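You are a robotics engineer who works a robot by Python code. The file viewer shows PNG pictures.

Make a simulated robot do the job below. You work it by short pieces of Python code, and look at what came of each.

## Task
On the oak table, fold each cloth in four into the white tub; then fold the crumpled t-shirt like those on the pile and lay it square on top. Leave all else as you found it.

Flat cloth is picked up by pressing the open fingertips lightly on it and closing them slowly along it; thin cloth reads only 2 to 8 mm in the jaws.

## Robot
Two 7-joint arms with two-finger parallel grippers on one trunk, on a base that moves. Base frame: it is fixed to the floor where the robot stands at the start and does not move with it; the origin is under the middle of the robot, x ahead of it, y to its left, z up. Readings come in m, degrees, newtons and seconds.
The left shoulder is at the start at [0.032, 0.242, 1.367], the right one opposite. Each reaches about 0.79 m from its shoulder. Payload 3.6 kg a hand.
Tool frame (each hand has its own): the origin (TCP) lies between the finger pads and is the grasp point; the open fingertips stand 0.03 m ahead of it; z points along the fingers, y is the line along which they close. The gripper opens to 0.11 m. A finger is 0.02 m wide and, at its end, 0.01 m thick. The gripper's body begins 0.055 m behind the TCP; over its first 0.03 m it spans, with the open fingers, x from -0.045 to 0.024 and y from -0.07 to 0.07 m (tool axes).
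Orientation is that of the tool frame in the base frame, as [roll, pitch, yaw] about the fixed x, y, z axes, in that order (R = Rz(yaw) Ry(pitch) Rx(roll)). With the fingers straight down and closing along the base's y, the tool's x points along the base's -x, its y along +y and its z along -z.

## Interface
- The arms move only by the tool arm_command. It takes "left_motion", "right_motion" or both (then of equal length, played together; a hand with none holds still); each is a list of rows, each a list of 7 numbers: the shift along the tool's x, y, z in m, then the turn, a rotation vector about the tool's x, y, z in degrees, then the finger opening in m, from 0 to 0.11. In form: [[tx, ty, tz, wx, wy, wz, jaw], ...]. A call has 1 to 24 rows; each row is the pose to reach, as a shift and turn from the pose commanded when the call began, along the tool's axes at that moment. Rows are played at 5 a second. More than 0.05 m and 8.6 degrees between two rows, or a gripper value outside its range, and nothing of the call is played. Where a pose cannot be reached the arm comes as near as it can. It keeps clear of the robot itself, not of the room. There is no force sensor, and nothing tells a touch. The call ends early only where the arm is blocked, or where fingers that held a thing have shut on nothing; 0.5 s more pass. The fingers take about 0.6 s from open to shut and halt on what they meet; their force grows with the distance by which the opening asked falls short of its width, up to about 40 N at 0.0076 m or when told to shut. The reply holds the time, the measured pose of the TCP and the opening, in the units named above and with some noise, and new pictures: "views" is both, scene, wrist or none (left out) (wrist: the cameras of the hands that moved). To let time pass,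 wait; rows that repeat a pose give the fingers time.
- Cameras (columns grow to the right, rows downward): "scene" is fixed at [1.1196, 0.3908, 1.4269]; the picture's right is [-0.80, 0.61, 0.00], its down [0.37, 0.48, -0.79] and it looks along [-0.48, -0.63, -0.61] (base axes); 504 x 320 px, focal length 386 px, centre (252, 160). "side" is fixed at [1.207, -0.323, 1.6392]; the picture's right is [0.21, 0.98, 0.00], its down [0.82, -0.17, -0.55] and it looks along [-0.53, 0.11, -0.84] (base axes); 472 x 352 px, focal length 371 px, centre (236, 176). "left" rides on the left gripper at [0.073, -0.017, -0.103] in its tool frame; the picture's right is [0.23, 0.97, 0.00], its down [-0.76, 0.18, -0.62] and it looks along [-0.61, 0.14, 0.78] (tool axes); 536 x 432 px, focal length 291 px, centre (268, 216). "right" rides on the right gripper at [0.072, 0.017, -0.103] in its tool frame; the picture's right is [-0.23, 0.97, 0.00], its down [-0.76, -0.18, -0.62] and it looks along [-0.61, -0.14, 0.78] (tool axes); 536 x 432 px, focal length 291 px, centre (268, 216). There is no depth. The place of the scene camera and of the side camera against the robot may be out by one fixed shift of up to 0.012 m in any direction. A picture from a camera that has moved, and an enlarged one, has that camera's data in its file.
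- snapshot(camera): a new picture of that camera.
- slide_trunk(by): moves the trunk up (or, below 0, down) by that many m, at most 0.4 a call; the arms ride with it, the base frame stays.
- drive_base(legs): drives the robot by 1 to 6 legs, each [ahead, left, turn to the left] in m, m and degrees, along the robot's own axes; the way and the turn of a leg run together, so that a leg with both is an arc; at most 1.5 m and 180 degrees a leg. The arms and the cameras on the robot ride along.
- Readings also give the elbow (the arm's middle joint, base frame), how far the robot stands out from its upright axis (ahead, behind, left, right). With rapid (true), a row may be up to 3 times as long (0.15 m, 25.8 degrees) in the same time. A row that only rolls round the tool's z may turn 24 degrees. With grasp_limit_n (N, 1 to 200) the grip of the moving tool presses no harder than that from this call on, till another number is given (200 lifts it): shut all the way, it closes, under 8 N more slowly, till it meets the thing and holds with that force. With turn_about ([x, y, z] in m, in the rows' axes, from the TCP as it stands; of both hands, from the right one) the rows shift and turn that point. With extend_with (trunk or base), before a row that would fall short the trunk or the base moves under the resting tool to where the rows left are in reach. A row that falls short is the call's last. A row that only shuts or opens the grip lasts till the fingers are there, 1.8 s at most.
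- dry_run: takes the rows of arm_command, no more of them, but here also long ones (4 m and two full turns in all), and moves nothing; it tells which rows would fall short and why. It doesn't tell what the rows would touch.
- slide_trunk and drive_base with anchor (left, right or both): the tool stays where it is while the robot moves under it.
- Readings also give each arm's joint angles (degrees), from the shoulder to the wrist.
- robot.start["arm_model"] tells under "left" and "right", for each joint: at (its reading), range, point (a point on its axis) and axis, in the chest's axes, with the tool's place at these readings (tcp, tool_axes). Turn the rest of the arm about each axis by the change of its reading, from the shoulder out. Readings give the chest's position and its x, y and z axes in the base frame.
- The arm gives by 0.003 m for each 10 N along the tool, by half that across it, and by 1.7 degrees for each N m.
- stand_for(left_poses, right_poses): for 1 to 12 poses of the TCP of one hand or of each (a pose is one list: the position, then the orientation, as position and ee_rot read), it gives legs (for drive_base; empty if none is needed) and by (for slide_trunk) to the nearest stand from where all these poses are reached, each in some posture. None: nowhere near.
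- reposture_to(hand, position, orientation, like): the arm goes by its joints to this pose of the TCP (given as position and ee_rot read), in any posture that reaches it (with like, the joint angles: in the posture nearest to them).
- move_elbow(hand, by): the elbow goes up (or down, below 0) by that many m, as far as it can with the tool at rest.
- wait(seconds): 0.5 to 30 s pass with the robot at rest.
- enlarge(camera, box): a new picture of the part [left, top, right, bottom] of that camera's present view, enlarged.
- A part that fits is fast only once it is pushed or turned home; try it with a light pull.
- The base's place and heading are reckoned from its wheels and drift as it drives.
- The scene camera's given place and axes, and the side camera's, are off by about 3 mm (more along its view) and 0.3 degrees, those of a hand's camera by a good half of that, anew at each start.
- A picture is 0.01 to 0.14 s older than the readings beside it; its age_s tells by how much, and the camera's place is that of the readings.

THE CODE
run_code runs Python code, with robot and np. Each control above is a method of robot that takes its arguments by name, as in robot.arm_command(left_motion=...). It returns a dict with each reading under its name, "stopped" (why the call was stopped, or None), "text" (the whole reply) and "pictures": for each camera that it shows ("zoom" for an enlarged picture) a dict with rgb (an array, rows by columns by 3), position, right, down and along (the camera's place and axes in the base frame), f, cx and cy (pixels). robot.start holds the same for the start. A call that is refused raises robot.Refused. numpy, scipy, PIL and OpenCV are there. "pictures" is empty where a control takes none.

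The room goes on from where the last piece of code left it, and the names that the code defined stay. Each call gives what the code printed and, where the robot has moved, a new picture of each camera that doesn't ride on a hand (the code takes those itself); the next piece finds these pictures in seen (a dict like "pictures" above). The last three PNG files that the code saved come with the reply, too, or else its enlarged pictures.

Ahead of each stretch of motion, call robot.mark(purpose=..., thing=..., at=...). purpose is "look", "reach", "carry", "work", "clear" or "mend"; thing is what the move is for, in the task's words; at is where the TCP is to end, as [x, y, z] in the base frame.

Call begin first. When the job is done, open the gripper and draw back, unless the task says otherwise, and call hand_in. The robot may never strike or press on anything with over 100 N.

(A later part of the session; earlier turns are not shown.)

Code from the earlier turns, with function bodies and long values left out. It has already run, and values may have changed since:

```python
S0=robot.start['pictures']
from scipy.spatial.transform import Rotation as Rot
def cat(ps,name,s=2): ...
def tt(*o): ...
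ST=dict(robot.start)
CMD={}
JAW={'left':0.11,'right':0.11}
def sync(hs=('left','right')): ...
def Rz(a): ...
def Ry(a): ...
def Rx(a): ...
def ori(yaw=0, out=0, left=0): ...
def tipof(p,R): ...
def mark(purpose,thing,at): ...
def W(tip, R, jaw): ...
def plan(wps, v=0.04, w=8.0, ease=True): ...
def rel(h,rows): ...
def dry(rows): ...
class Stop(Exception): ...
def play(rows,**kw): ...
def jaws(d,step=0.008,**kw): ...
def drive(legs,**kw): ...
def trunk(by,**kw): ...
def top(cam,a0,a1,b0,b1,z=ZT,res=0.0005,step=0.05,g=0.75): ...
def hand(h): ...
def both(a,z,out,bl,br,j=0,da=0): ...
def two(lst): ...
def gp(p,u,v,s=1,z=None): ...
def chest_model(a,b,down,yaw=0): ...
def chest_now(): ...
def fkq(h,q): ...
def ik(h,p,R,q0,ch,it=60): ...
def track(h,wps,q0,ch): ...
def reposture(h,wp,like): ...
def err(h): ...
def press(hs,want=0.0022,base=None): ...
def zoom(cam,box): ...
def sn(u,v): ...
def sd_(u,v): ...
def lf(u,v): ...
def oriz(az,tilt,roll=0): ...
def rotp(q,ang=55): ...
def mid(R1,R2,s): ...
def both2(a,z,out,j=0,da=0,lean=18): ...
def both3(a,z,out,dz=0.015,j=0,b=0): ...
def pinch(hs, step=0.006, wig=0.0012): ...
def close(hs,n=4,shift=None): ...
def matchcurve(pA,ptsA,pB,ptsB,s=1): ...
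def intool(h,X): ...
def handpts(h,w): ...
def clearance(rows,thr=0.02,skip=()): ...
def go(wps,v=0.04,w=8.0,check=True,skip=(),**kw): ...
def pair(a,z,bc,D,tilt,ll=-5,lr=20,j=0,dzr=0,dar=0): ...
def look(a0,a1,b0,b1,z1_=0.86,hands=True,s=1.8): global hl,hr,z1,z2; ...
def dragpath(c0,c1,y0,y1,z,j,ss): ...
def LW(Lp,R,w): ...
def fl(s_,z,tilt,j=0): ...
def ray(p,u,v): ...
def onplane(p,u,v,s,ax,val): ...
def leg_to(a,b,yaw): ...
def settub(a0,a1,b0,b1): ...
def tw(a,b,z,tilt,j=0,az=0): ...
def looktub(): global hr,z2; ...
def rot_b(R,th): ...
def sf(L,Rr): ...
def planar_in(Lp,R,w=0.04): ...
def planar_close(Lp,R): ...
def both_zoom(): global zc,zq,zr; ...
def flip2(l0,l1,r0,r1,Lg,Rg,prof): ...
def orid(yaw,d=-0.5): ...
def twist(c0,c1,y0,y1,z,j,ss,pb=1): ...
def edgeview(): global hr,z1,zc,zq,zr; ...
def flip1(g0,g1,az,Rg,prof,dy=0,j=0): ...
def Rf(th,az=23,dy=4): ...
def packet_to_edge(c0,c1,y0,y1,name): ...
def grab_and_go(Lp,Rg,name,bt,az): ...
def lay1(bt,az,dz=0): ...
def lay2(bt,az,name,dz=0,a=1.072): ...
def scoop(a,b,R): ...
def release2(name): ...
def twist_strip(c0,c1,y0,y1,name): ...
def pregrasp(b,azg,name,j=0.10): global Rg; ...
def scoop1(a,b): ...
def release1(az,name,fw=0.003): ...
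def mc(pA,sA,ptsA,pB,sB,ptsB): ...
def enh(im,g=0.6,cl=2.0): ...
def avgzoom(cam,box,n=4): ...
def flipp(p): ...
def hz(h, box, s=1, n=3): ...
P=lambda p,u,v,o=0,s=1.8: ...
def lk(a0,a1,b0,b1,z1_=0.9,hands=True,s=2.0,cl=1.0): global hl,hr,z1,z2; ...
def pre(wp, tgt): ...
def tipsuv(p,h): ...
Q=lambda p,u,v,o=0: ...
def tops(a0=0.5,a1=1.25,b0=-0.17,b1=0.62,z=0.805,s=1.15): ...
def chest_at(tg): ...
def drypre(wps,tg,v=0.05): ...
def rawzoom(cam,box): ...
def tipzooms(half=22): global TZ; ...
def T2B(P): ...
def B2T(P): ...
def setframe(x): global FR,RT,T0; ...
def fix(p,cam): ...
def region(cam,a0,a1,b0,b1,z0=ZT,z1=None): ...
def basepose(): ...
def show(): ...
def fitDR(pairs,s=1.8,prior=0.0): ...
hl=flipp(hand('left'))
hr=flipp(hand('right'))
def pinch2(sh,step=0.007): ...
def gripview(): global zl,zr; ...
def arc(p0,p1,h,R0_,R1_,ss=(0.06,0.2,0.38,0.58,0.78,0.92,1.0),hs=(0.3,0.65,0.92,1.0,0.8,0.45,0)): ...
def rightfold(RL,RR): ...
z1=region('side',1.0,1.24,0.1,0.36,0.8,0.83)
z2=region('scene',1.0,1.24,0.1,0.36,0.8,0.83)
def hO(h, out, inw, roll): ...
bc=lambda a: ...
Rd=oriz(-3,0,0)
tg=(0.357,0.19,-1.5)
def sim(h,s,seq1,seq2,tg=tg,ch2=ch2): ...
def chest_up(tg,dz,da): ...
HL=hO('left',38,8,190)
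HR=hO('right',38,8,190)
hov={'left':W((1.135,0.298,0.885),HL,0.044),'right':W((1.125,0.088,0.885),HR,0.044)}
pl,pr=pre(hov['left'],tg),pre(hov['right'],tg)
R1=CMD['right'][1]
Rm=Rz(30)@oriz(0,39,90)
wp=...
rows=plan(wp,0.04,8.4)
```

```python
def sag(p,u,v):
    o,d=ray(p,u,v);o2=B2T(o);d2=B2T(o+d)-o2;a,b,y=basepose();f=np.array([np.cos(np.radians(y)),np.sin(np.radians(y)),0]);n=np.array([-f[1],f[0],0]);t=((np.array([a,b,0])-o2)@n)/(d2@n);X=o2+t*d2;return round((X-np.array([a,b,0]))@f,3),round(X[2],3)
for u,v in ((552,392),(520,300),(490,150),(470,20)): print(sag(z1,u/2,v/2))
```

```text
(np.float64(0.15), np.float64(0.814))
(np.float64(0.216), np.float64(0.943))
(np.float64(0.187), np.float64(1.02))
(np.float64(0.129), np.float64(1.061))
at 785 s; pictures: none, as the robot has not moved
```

```python
sc=fix(S0['scene'],'scene')
print(sag(sc,315,99))
print(tt(P(z1,552,392,0,2),P(sc,315,99,0,1)))
for u,v in ((296,80),(291,60),(304,100),(312,115)): print(sag(sc,u,v))
```

```text
(np.float64(0.147), np.float64(0.817))
(array([ 0.4652, -0.0827,  0.8159]), array([0.0022, 0.0022]))
(np.float64(0.238), np.float64(0.91))
(np.float64(0.263), np.float64(0.98))
(np.float64(0.197), np.float64(0.829))
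(np.float64(0.153), np.float64(0.759))
at 785 s; pictures: none, as the robot has not moved
```

```python
tg=(0.349,0.19,-1.0)
pl,pr=pre(hov['left'],tg),pre(hov['right'],tg)
wp={'left':[W((0.586,0.215,0.85),Rd,0.11),W((0.68,0.31,0.895),mid(Rd,pl[1],0.45),0.08),pl],
    'right':[W((1.095,0.12,0.905),mid(R1,Rm,0.3),0.042),W((1.04,0.2,0.915),Rm,0.044),pr]}
mark('reach','t-shirt',(1.14,0.298,0.83))
go(wp,v=0.04,w=8.4,skip=('table',))
drive([leg_to(*tg)]);JAW['left']=0.044;JAW['right']=0.044
show()
lk(0.48,1.25,-0.0,0.36,0.9)
tops(0.47,1.25,-0.1,0.45,z=0.81,s=1.15)
```

```text
Traceback (most recent call last):
  File "code280", line 7, in <module>
    drive([leg_to(*tg)]);JAW['left']=0.044;JAW['right']=0.044
    ~~~~~^^^^^^^^^^^^^^^
  File "code9", line 79, in drive
    r=upd(robot.drive_base(legs=legs,**kw));sync()
                                            ~~~~^^
  File "code9", line 20, in sync
    for h in hs: CMD[h]=meas(h)
                        ~~~~^^^
  File "code9", line 18, in meas
    def meas(h): return B2T(ST[h+'_position']),RT.T@Rm(ST[h+'_ee_rot'])
                                                    ~~^^^^^^^^^^^^^^^^^
TypeError: 'numpy.ndarray' object is not callable
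at 792 s; pictures: scene, side
```

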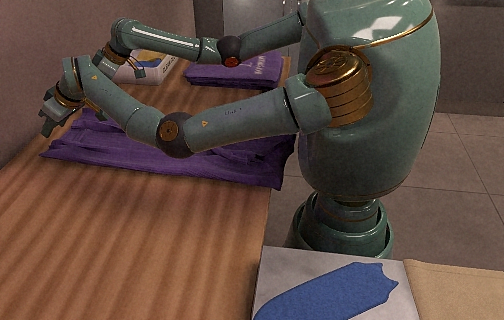

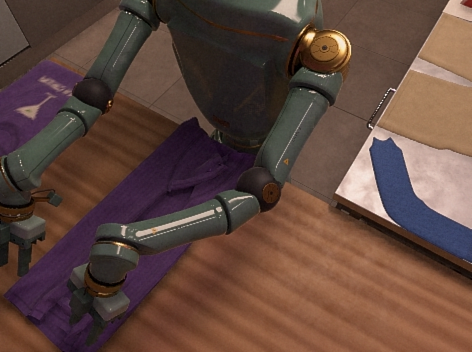

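```python
def Rm(e): return Rot.from_euler('xyz',e,degrees=True).as_matrix()
print(ST['stopped']);sync();JAW['left']=0.044;JAW['right']=0.044
show()
lk(0.48,1.25,-0.0,0.36,0.9)
A_=[enh(top(p_,0.98,1.28,0.0,0.38,z=0.808,res=0.0006,step=0.05,g=1),g_,1.0) for p_,g_ in ((hl,0.7),(hr,0.7),('side',0.55))]
cat(A_,'c.png',1.0)
```

```text
None
left tip [1.1373 0.2926 0.8848] err mm [0. 0. 0.] z [ 0.61 -0.12 -0.78] w 0.0439 q [ 78.   8. -44.  54.  54. -81.  44.] elb [0.75 0.45 1.  ]
right tip [1.1249 0.0826 0.8851] err mm [0. 0. 0.] z [ 0.61  0.11 -0.79] w 0.0432 q [ 74.  -2. -26.  53.  40. -86.  37.] elb [ 0.73 -0.03  0.98]
base [ 0.352  0.192 -1.7  ] chest [0.4289 0.1909 1.1165] trunk [-0.23, 0.533] t 792.4
at 792 s; pictures: a.png, b.png, c.png
```

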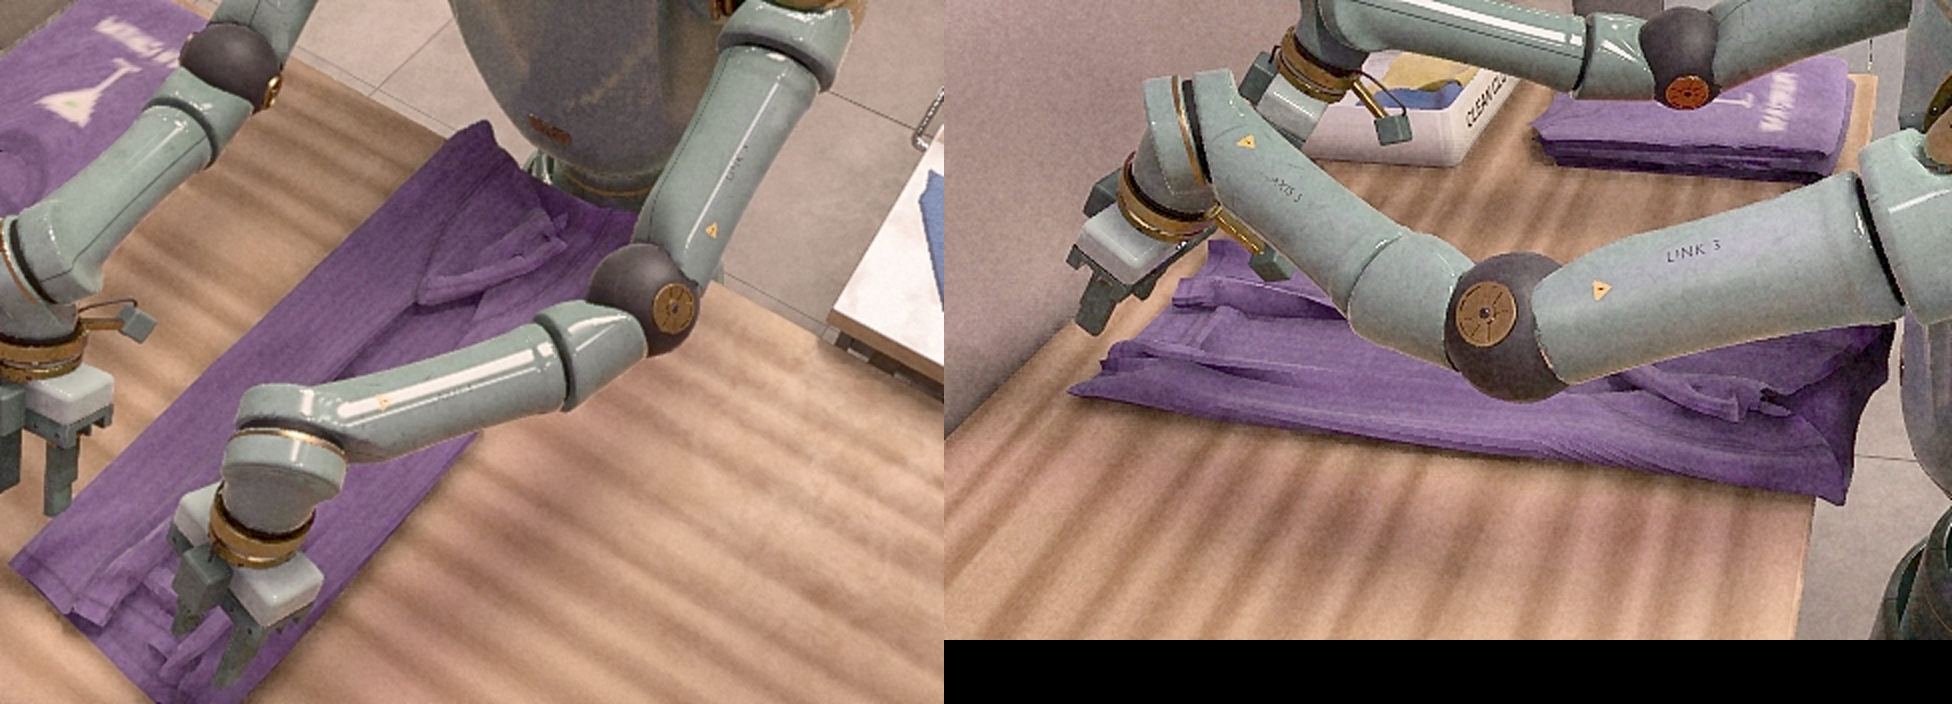

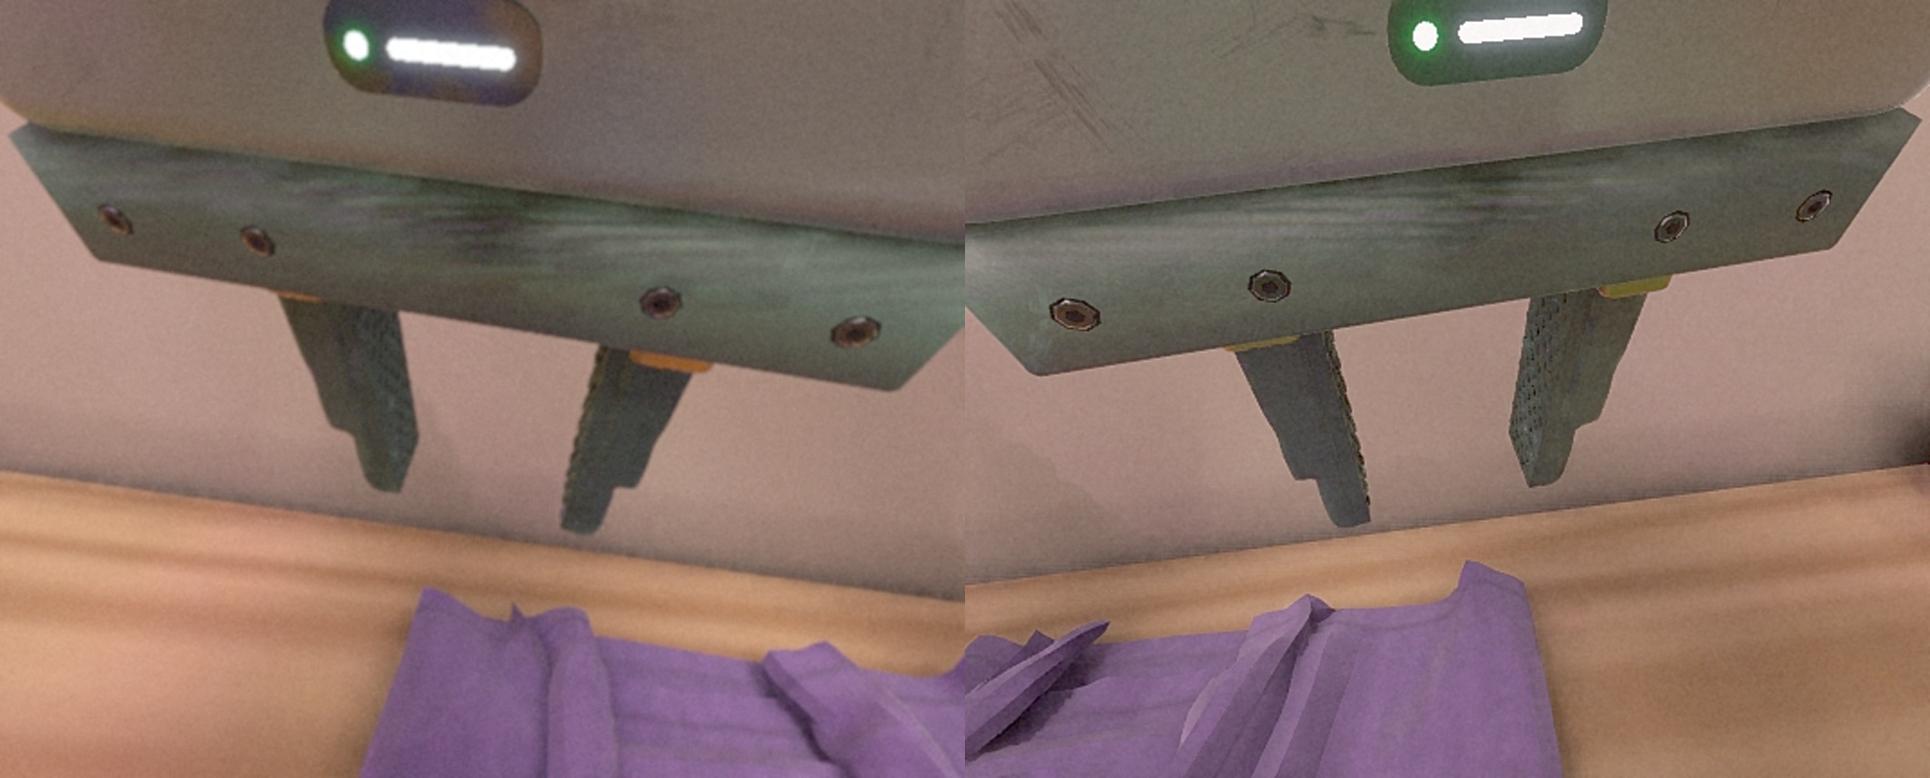

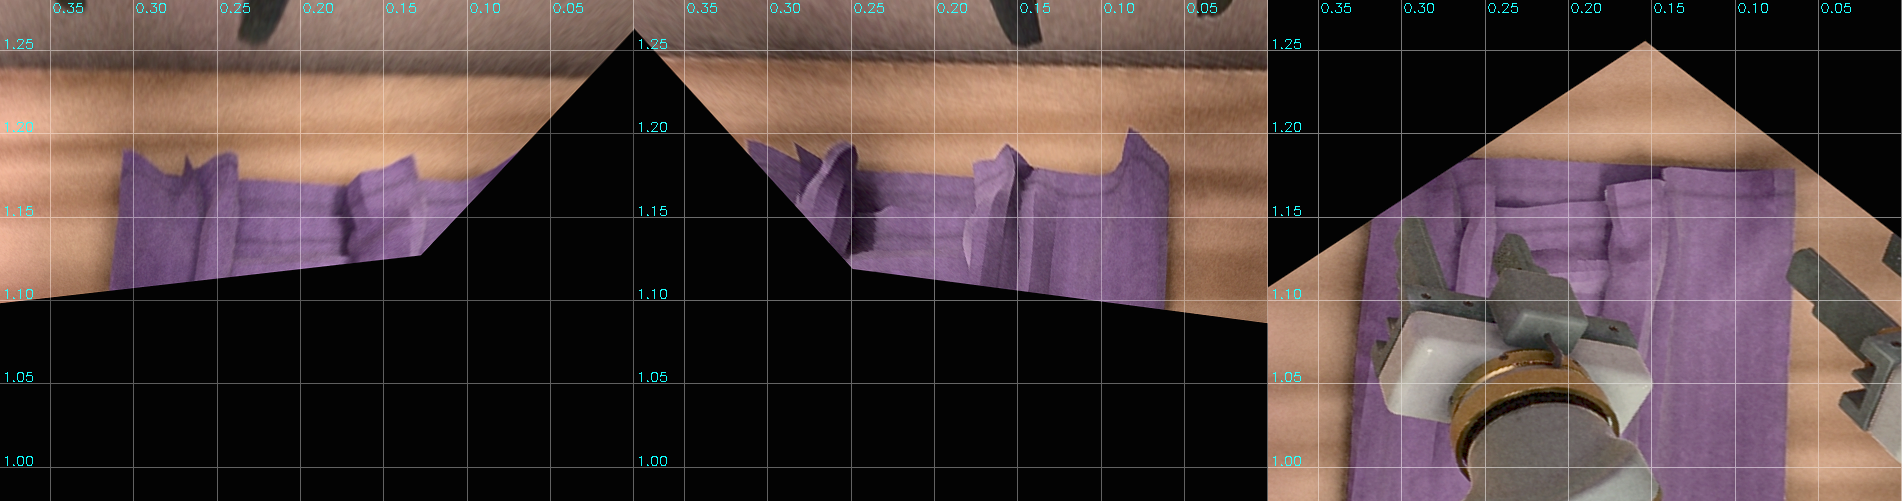

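```python
tipzooms();print([(t[0],t[1]) for t in TZ])
```

```text
[('scene', 'left'), ('scene', 'right'), ('side', 'left'), ('side', 'right')]
at 792 s; pictures: a.png, b.png
```

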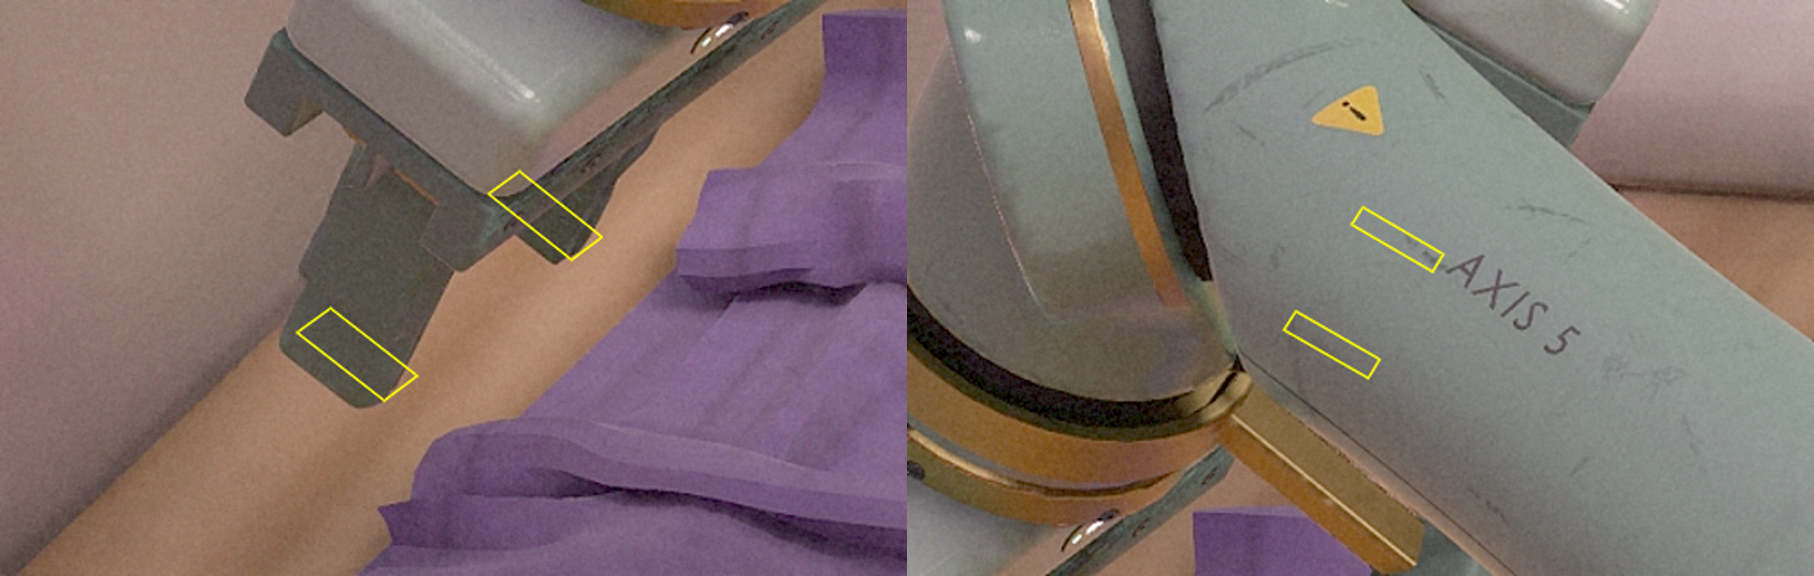

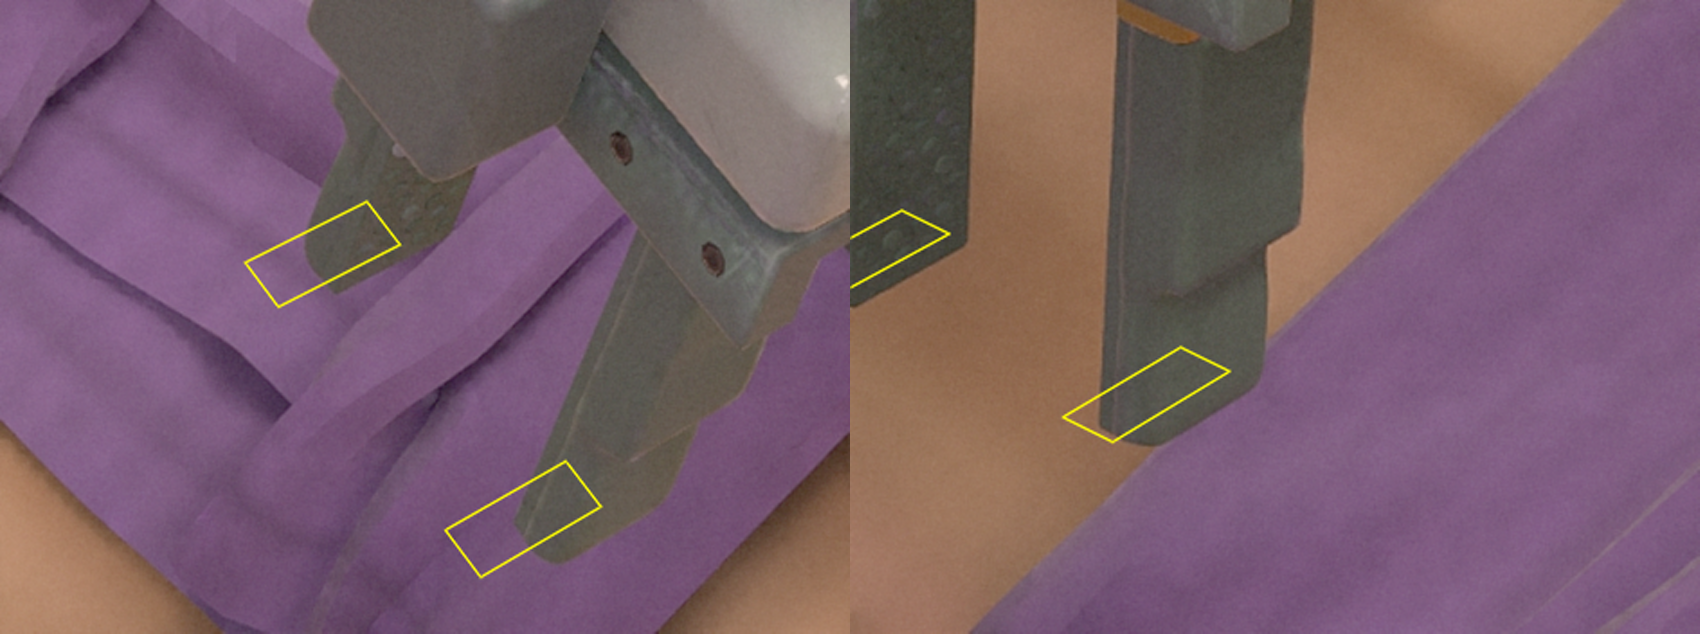

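```python
fitDR([(0,(341,367),(322,382)),(2,(541,542),(607,535)),(2,(340,276),(387,268)),(3,(1172,407),(1210,417))],prior=0.5)
show()
A_=[enh(top(p_,0.98,1.28,0.0,0.38,z=0.808,res=0.0006,step=0.05,g=1),g_,1.0) for p_,g_ in ((hl,0.7),(hr,0.7),('side',0.55))]
cat(A_,'c.png',1.0)
print('L corner',tt(P(hl,424,589),P(z2,1069,394,944,2)));print('R corner',tt(P(hr,1524,583,965),P(z1,10,563,0,2)))
```

```text
FR [0.0044 0.0008 2.4931] res mm [ 2.6 -3.2 -1.   2.9 -1.8  0.6 -0.2  0.2  1.2 -0.1]
left tip [1.1342 0.2985 0.8848] err mm [0. 0. 0.] z [ 0.61 -0.11 -0.78] w 0.0439 q [ 78.   8. -44.  54.  54. -81.  44.] elb [0.74 0.45 1.  ]
right tip [1.1233 0.0884 0.8851] err mm [0. 0. 0.] z [ 0.61  0.11 -0.79] w 0.0432 q [ 74.  -2. -26.  53.  40. -86.  37.] elb [ 0.73 -0.03  0.98]
base [ 0.35   0.192 -1.293] chest [0.4266 0.1918 1.1165] trunk [-0.23, 0.533] t 792.4
L corner (array([1.1979, 0.3126, 0.7997]), array([0.0001, 0.0001]))
R corner (array([1.1768, 0.068 , 0.8072]), array([0.003, 0.003]))
at 792 s; pictures: c.png
```

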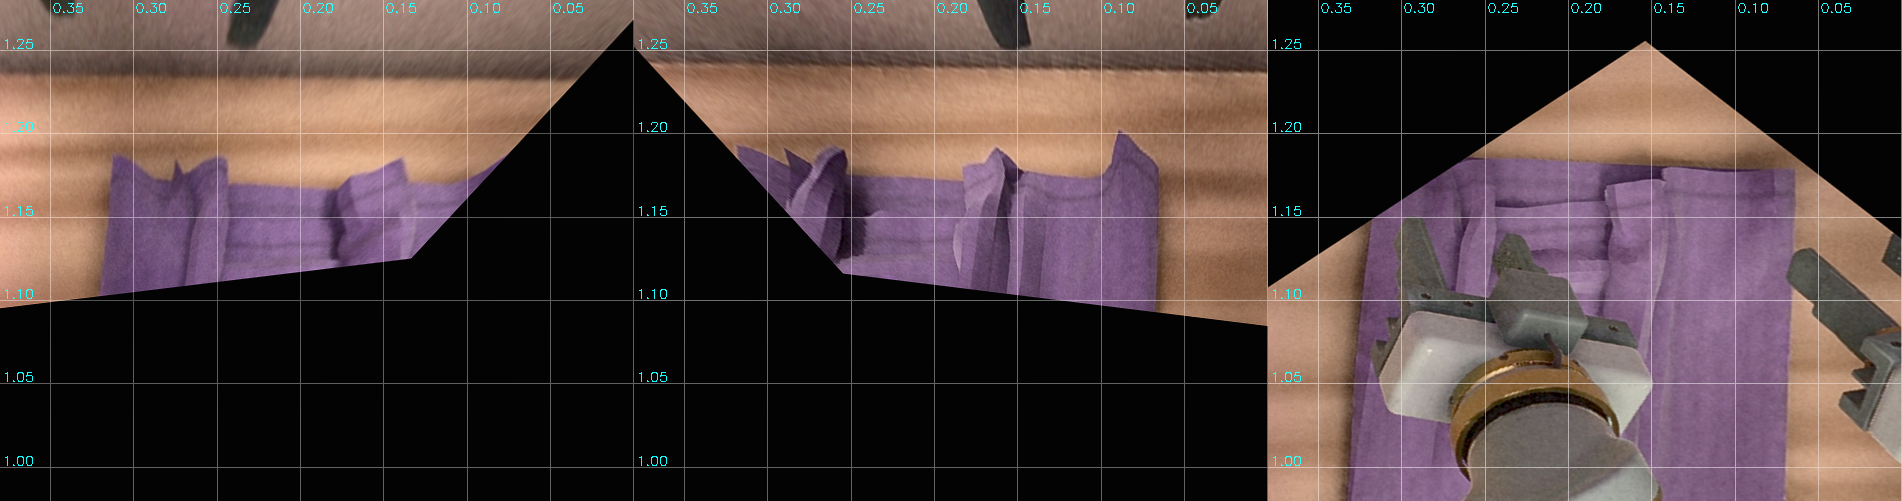

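```python
HL=hO('left',39,8,190);HR=hO('right',39,8,190)
wp={'left':[W((1.162,0.3,0.835),HL,0.044),W((1.165,0.2995,0.8055),HL,0.044)],'right':[W((1.152,0.082,0.835),HR,0.044),W((1.155,0.083,0.8055),HR,0.044)]}
mark('reach','t-shirt',(1.146,0.302,0.829))
go(wp,v=[0.03,0.012],w=8,skip=('table',))
press(['left','right'],0.0014)
show()
lk(1.05,1.22,0.04,0.34,0.86)
```

```text
press {'left': (np.float64(0.8046), np.float64(1.3)), 'right': (np.float64(0.8055), np.float64(1.1))}
left tip [1.1649 0.3001 0.806 ] err mm [-0.1  0.6  1.3] z [ 0.63 -0.11 -0.77] w 0.0439 q [ 84.  -4. -46.  17.  49. -52.  24.] elb [0.75 0.39 1.03]
right tip [1.1555 0.0832 0.8067] err mm [0.4 0.2 1.1] z [ 0.63  0.11 -0.77] w 0.0432 q [ 82.  -8. -30.  16.  35. -53.  20.] elb [0.74 0.   1.03]
base [ 0.35   0.192 -1.293] chest [0.4262 0.1919 1.1165] trunk [-0.23, 0.533] t 794.4
at 794 s; pictures: scene, side, a.png, b.png
```

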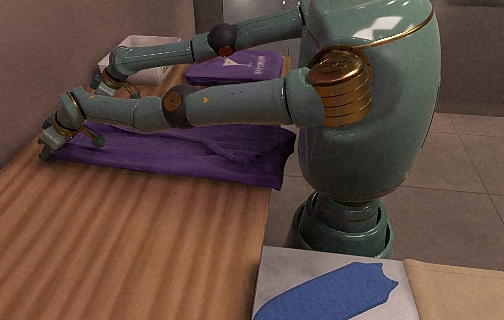

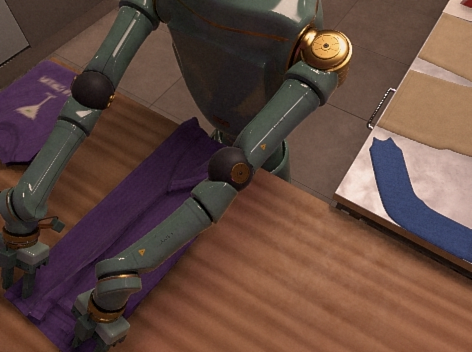

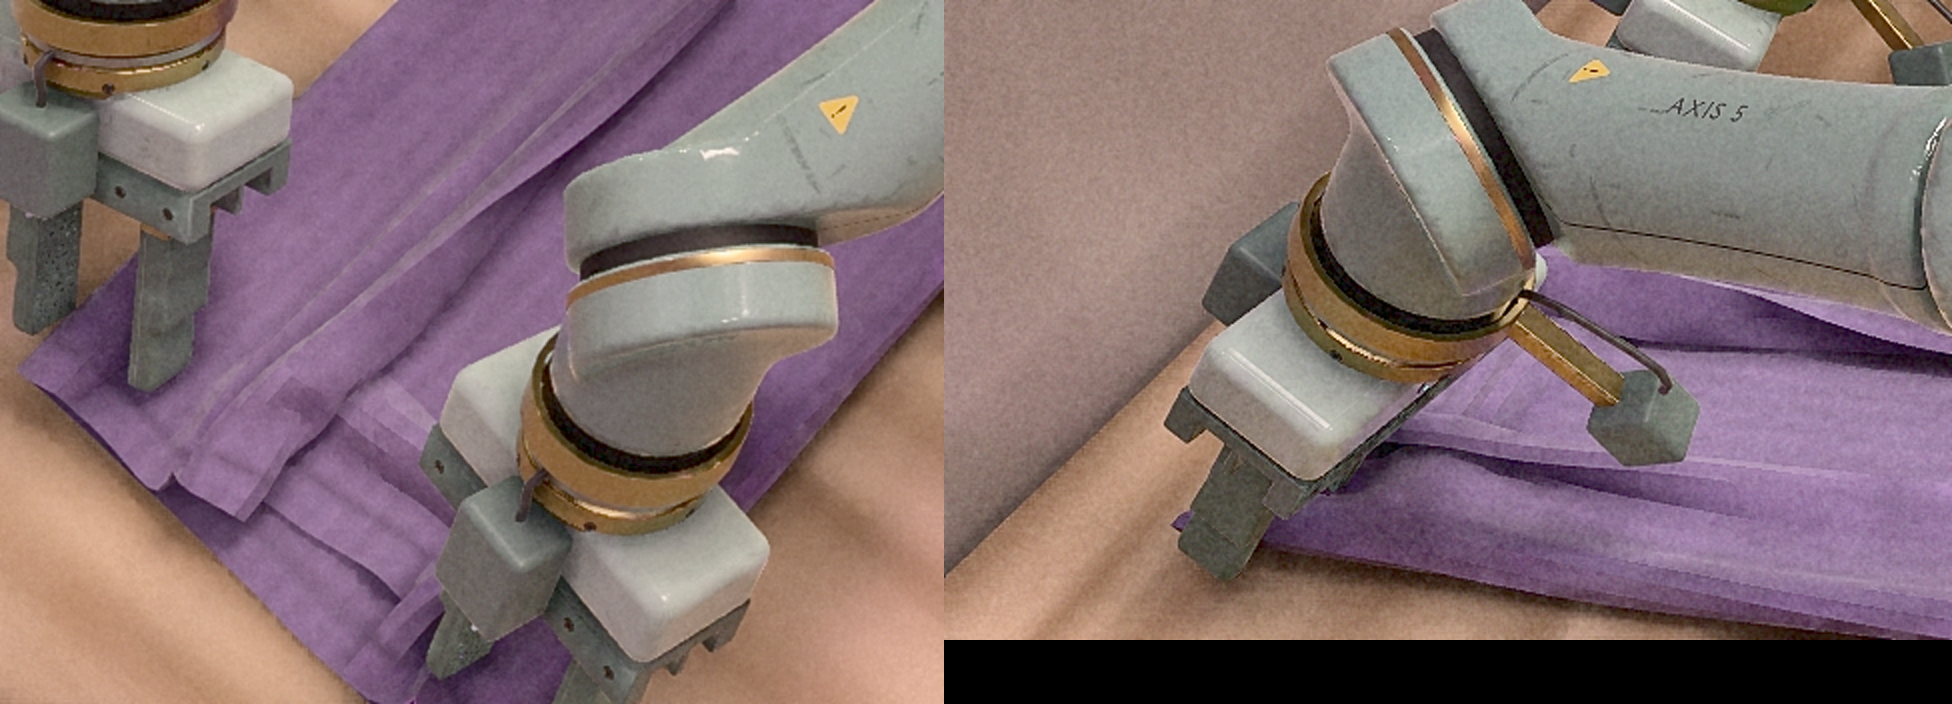

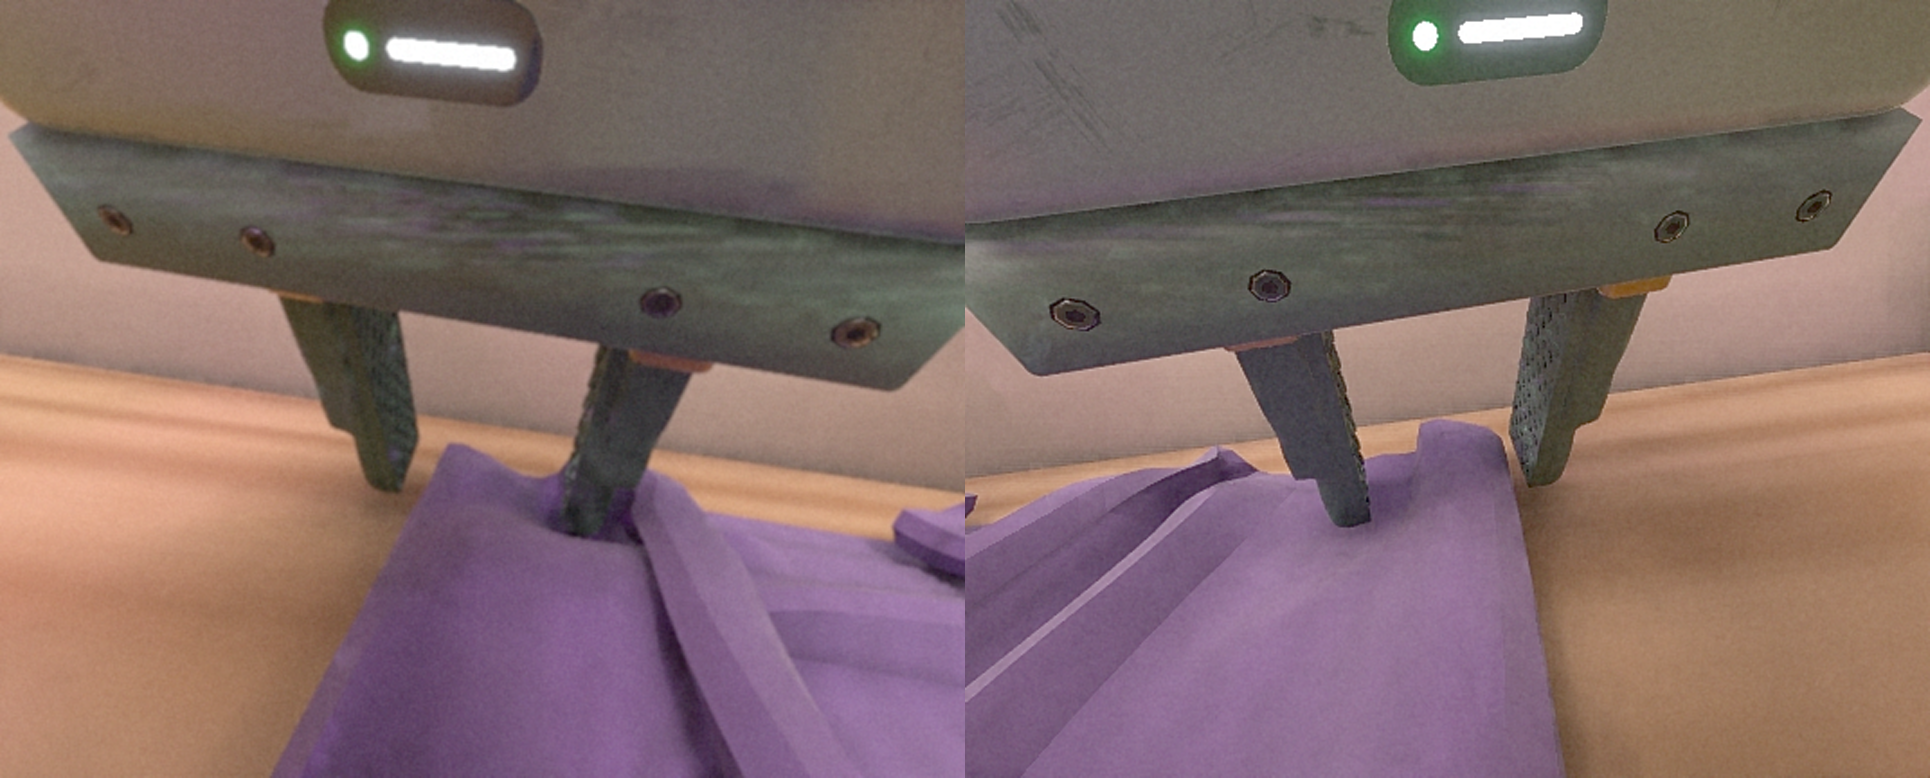

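```python
mark('work','t-shirt',(1.146,0.285,0.829))
pinch2({'left':(-0.003,-0.016,0.0),'right':(-0.003,0.016,0.0)})
show()
lk(1.05,1.22,0.04,0.34,0.86)
```

```text
pinch {'left': 0.0036, 'right': 0.0033} 796.1
left tip [1.1618 0.2851 0.8057] err mm [-0.3  1.5  1. ] z [ 0.63 -0.11 -0.77] w 0.0036 q [ 83.  -5. -46.  17.  47. -52.  26.] elb [0.75 0.38 1.03]
right tip [1.1523 0.0984 0.8068] err mm [ 0.3 -0.5  1.2] z [ 0.63  0.11 -0.77] w 0.0033 q [ 82.  -9. -31.  16.  34. -52.  22.] elb [0.74 0.01 1.03]
base [ 0.35   0.192 -1.293] chest [0.4262 0.1918 1.1165] trunk [-0.23, 0.533] t 796.1
at 796 s; pictures: scene, side, a.png, b.png
```

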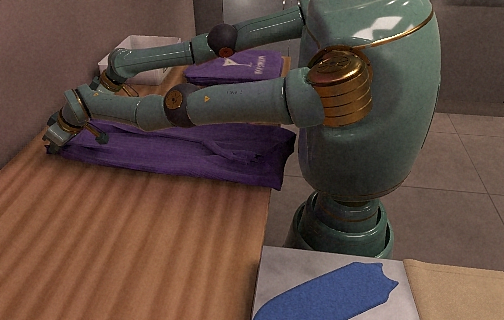

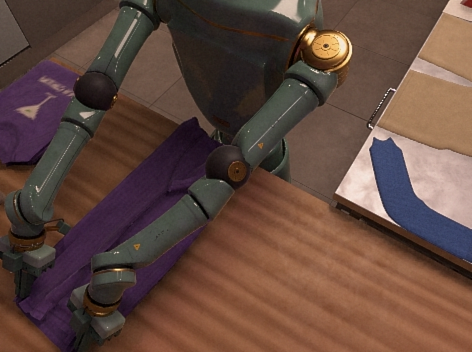

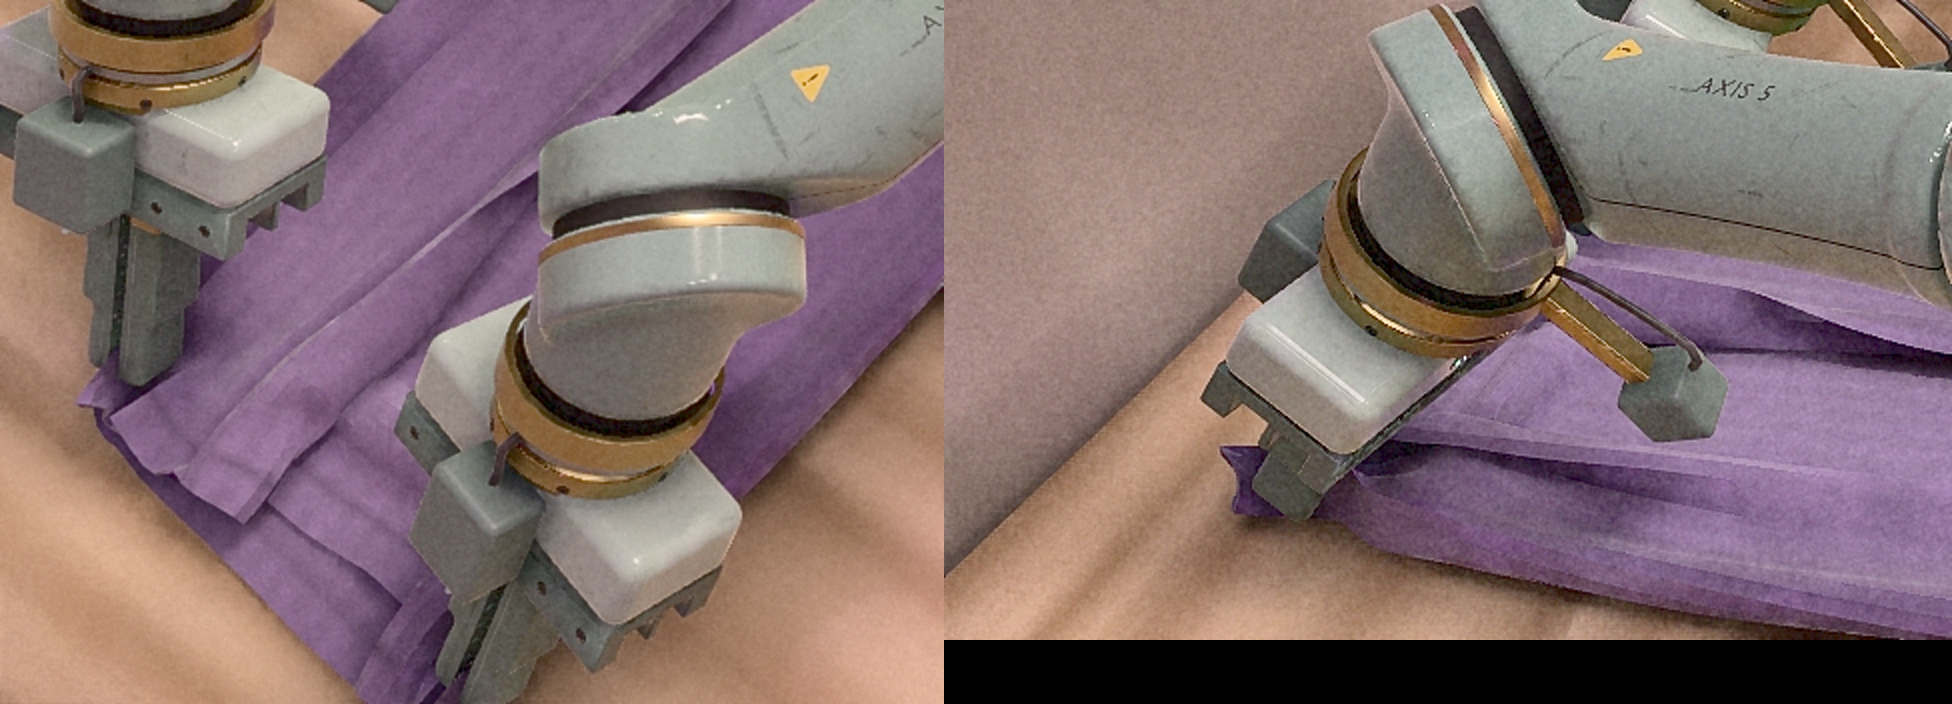

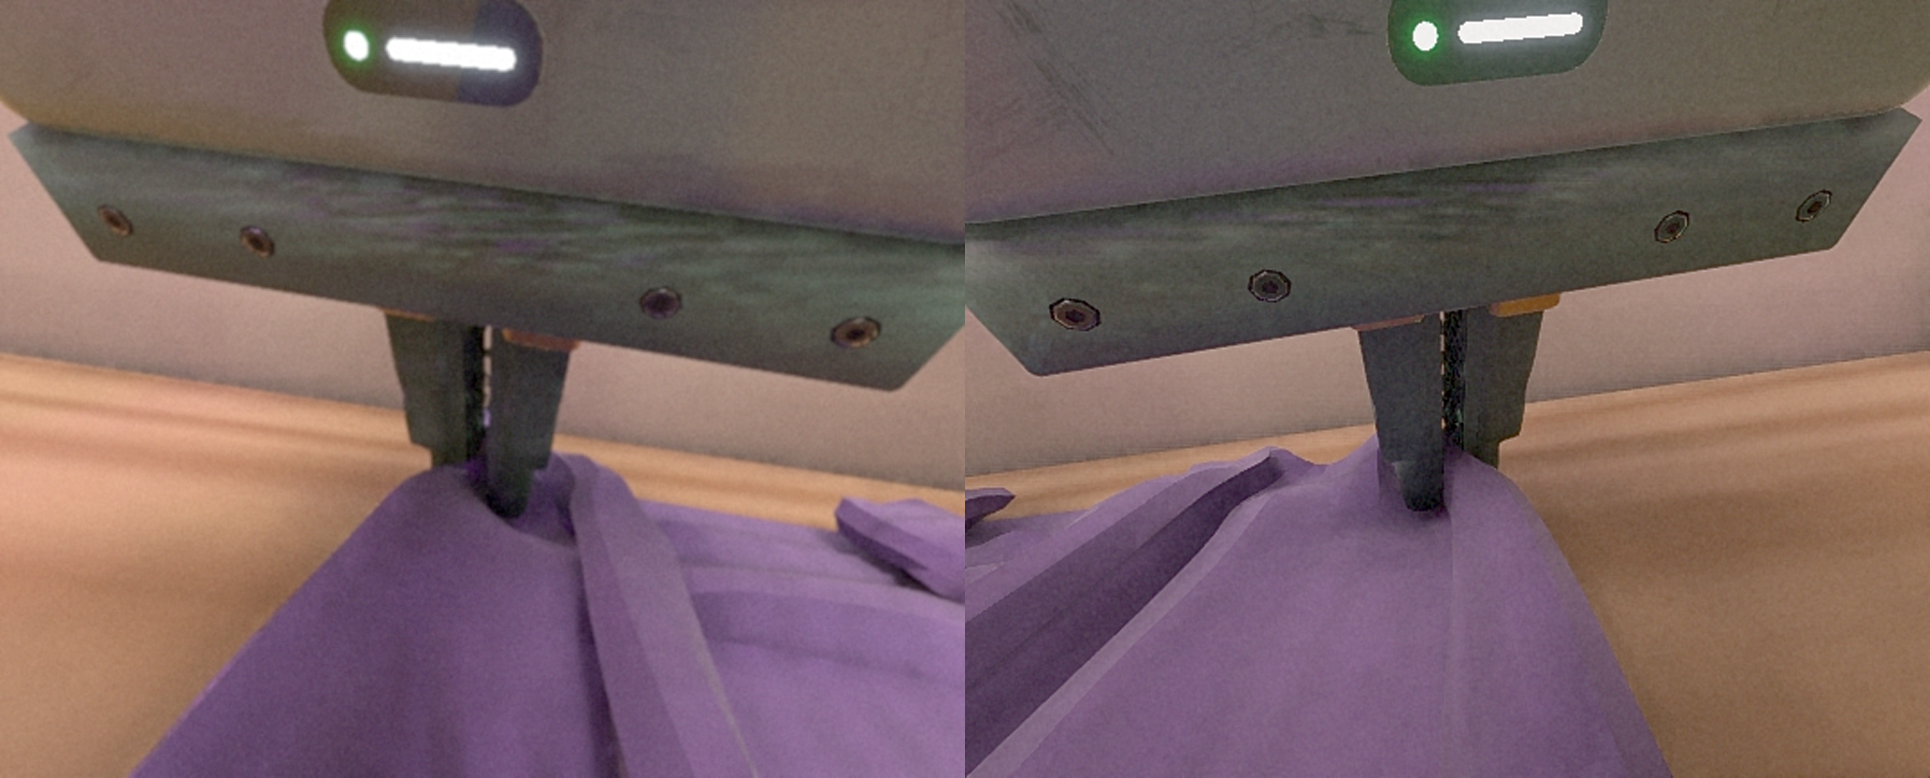

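```python
def hem(a,z,o,i,r,D=0.191,da=None):
    bc_=0.192+(1.157-a)*0.05;da=0.005 if da is None else da
    return (W((a+da,bc_+D/2,z),hO('left',o,i,r),0),W((a-da,bc_-D/2,z),hO('right',o,i,r),0))
wp=two([hem(1.145,0.828,39,11,196),hem(1.10,0.872,36,22,218),hem(1.04,0.915,32,32,245),hem(0.965,0.945,28,36,268)])
mark('work','t-shirt',(0.955,0.31,0.97))
go(wp,v=0.03,w=8,skip=('table',))
show()
lk(0.85,1.2,0.04,0.34,1.0)
```

```text
left tip [0.9702 0.2976 0.9438] err mm [ 0.2  0.6 -1.3] z [ 0.4  -0.54 -0.74] w 0.0036 q [ 68.  34. -41. 100.  95. -92. -13.] elb [0.69 0.59 0.98]
right tip [0.9605 0.1073 0.9443] err mm [ 0.6  1.2 -0.7] z [ 0.39  0.54 -0.74] w 0.0033 q [  61.   18.  -28.   99.   91. -110.   -9.] elb [ 0.68 -0.14  0.93]
base [ 0.35   0.192 -1.293] chest [0.4269 0.192  1.1166] trunk [-0.23, 0.533] t 798.9
at 799 s; pictures: scene, side, a.png, b.png
```

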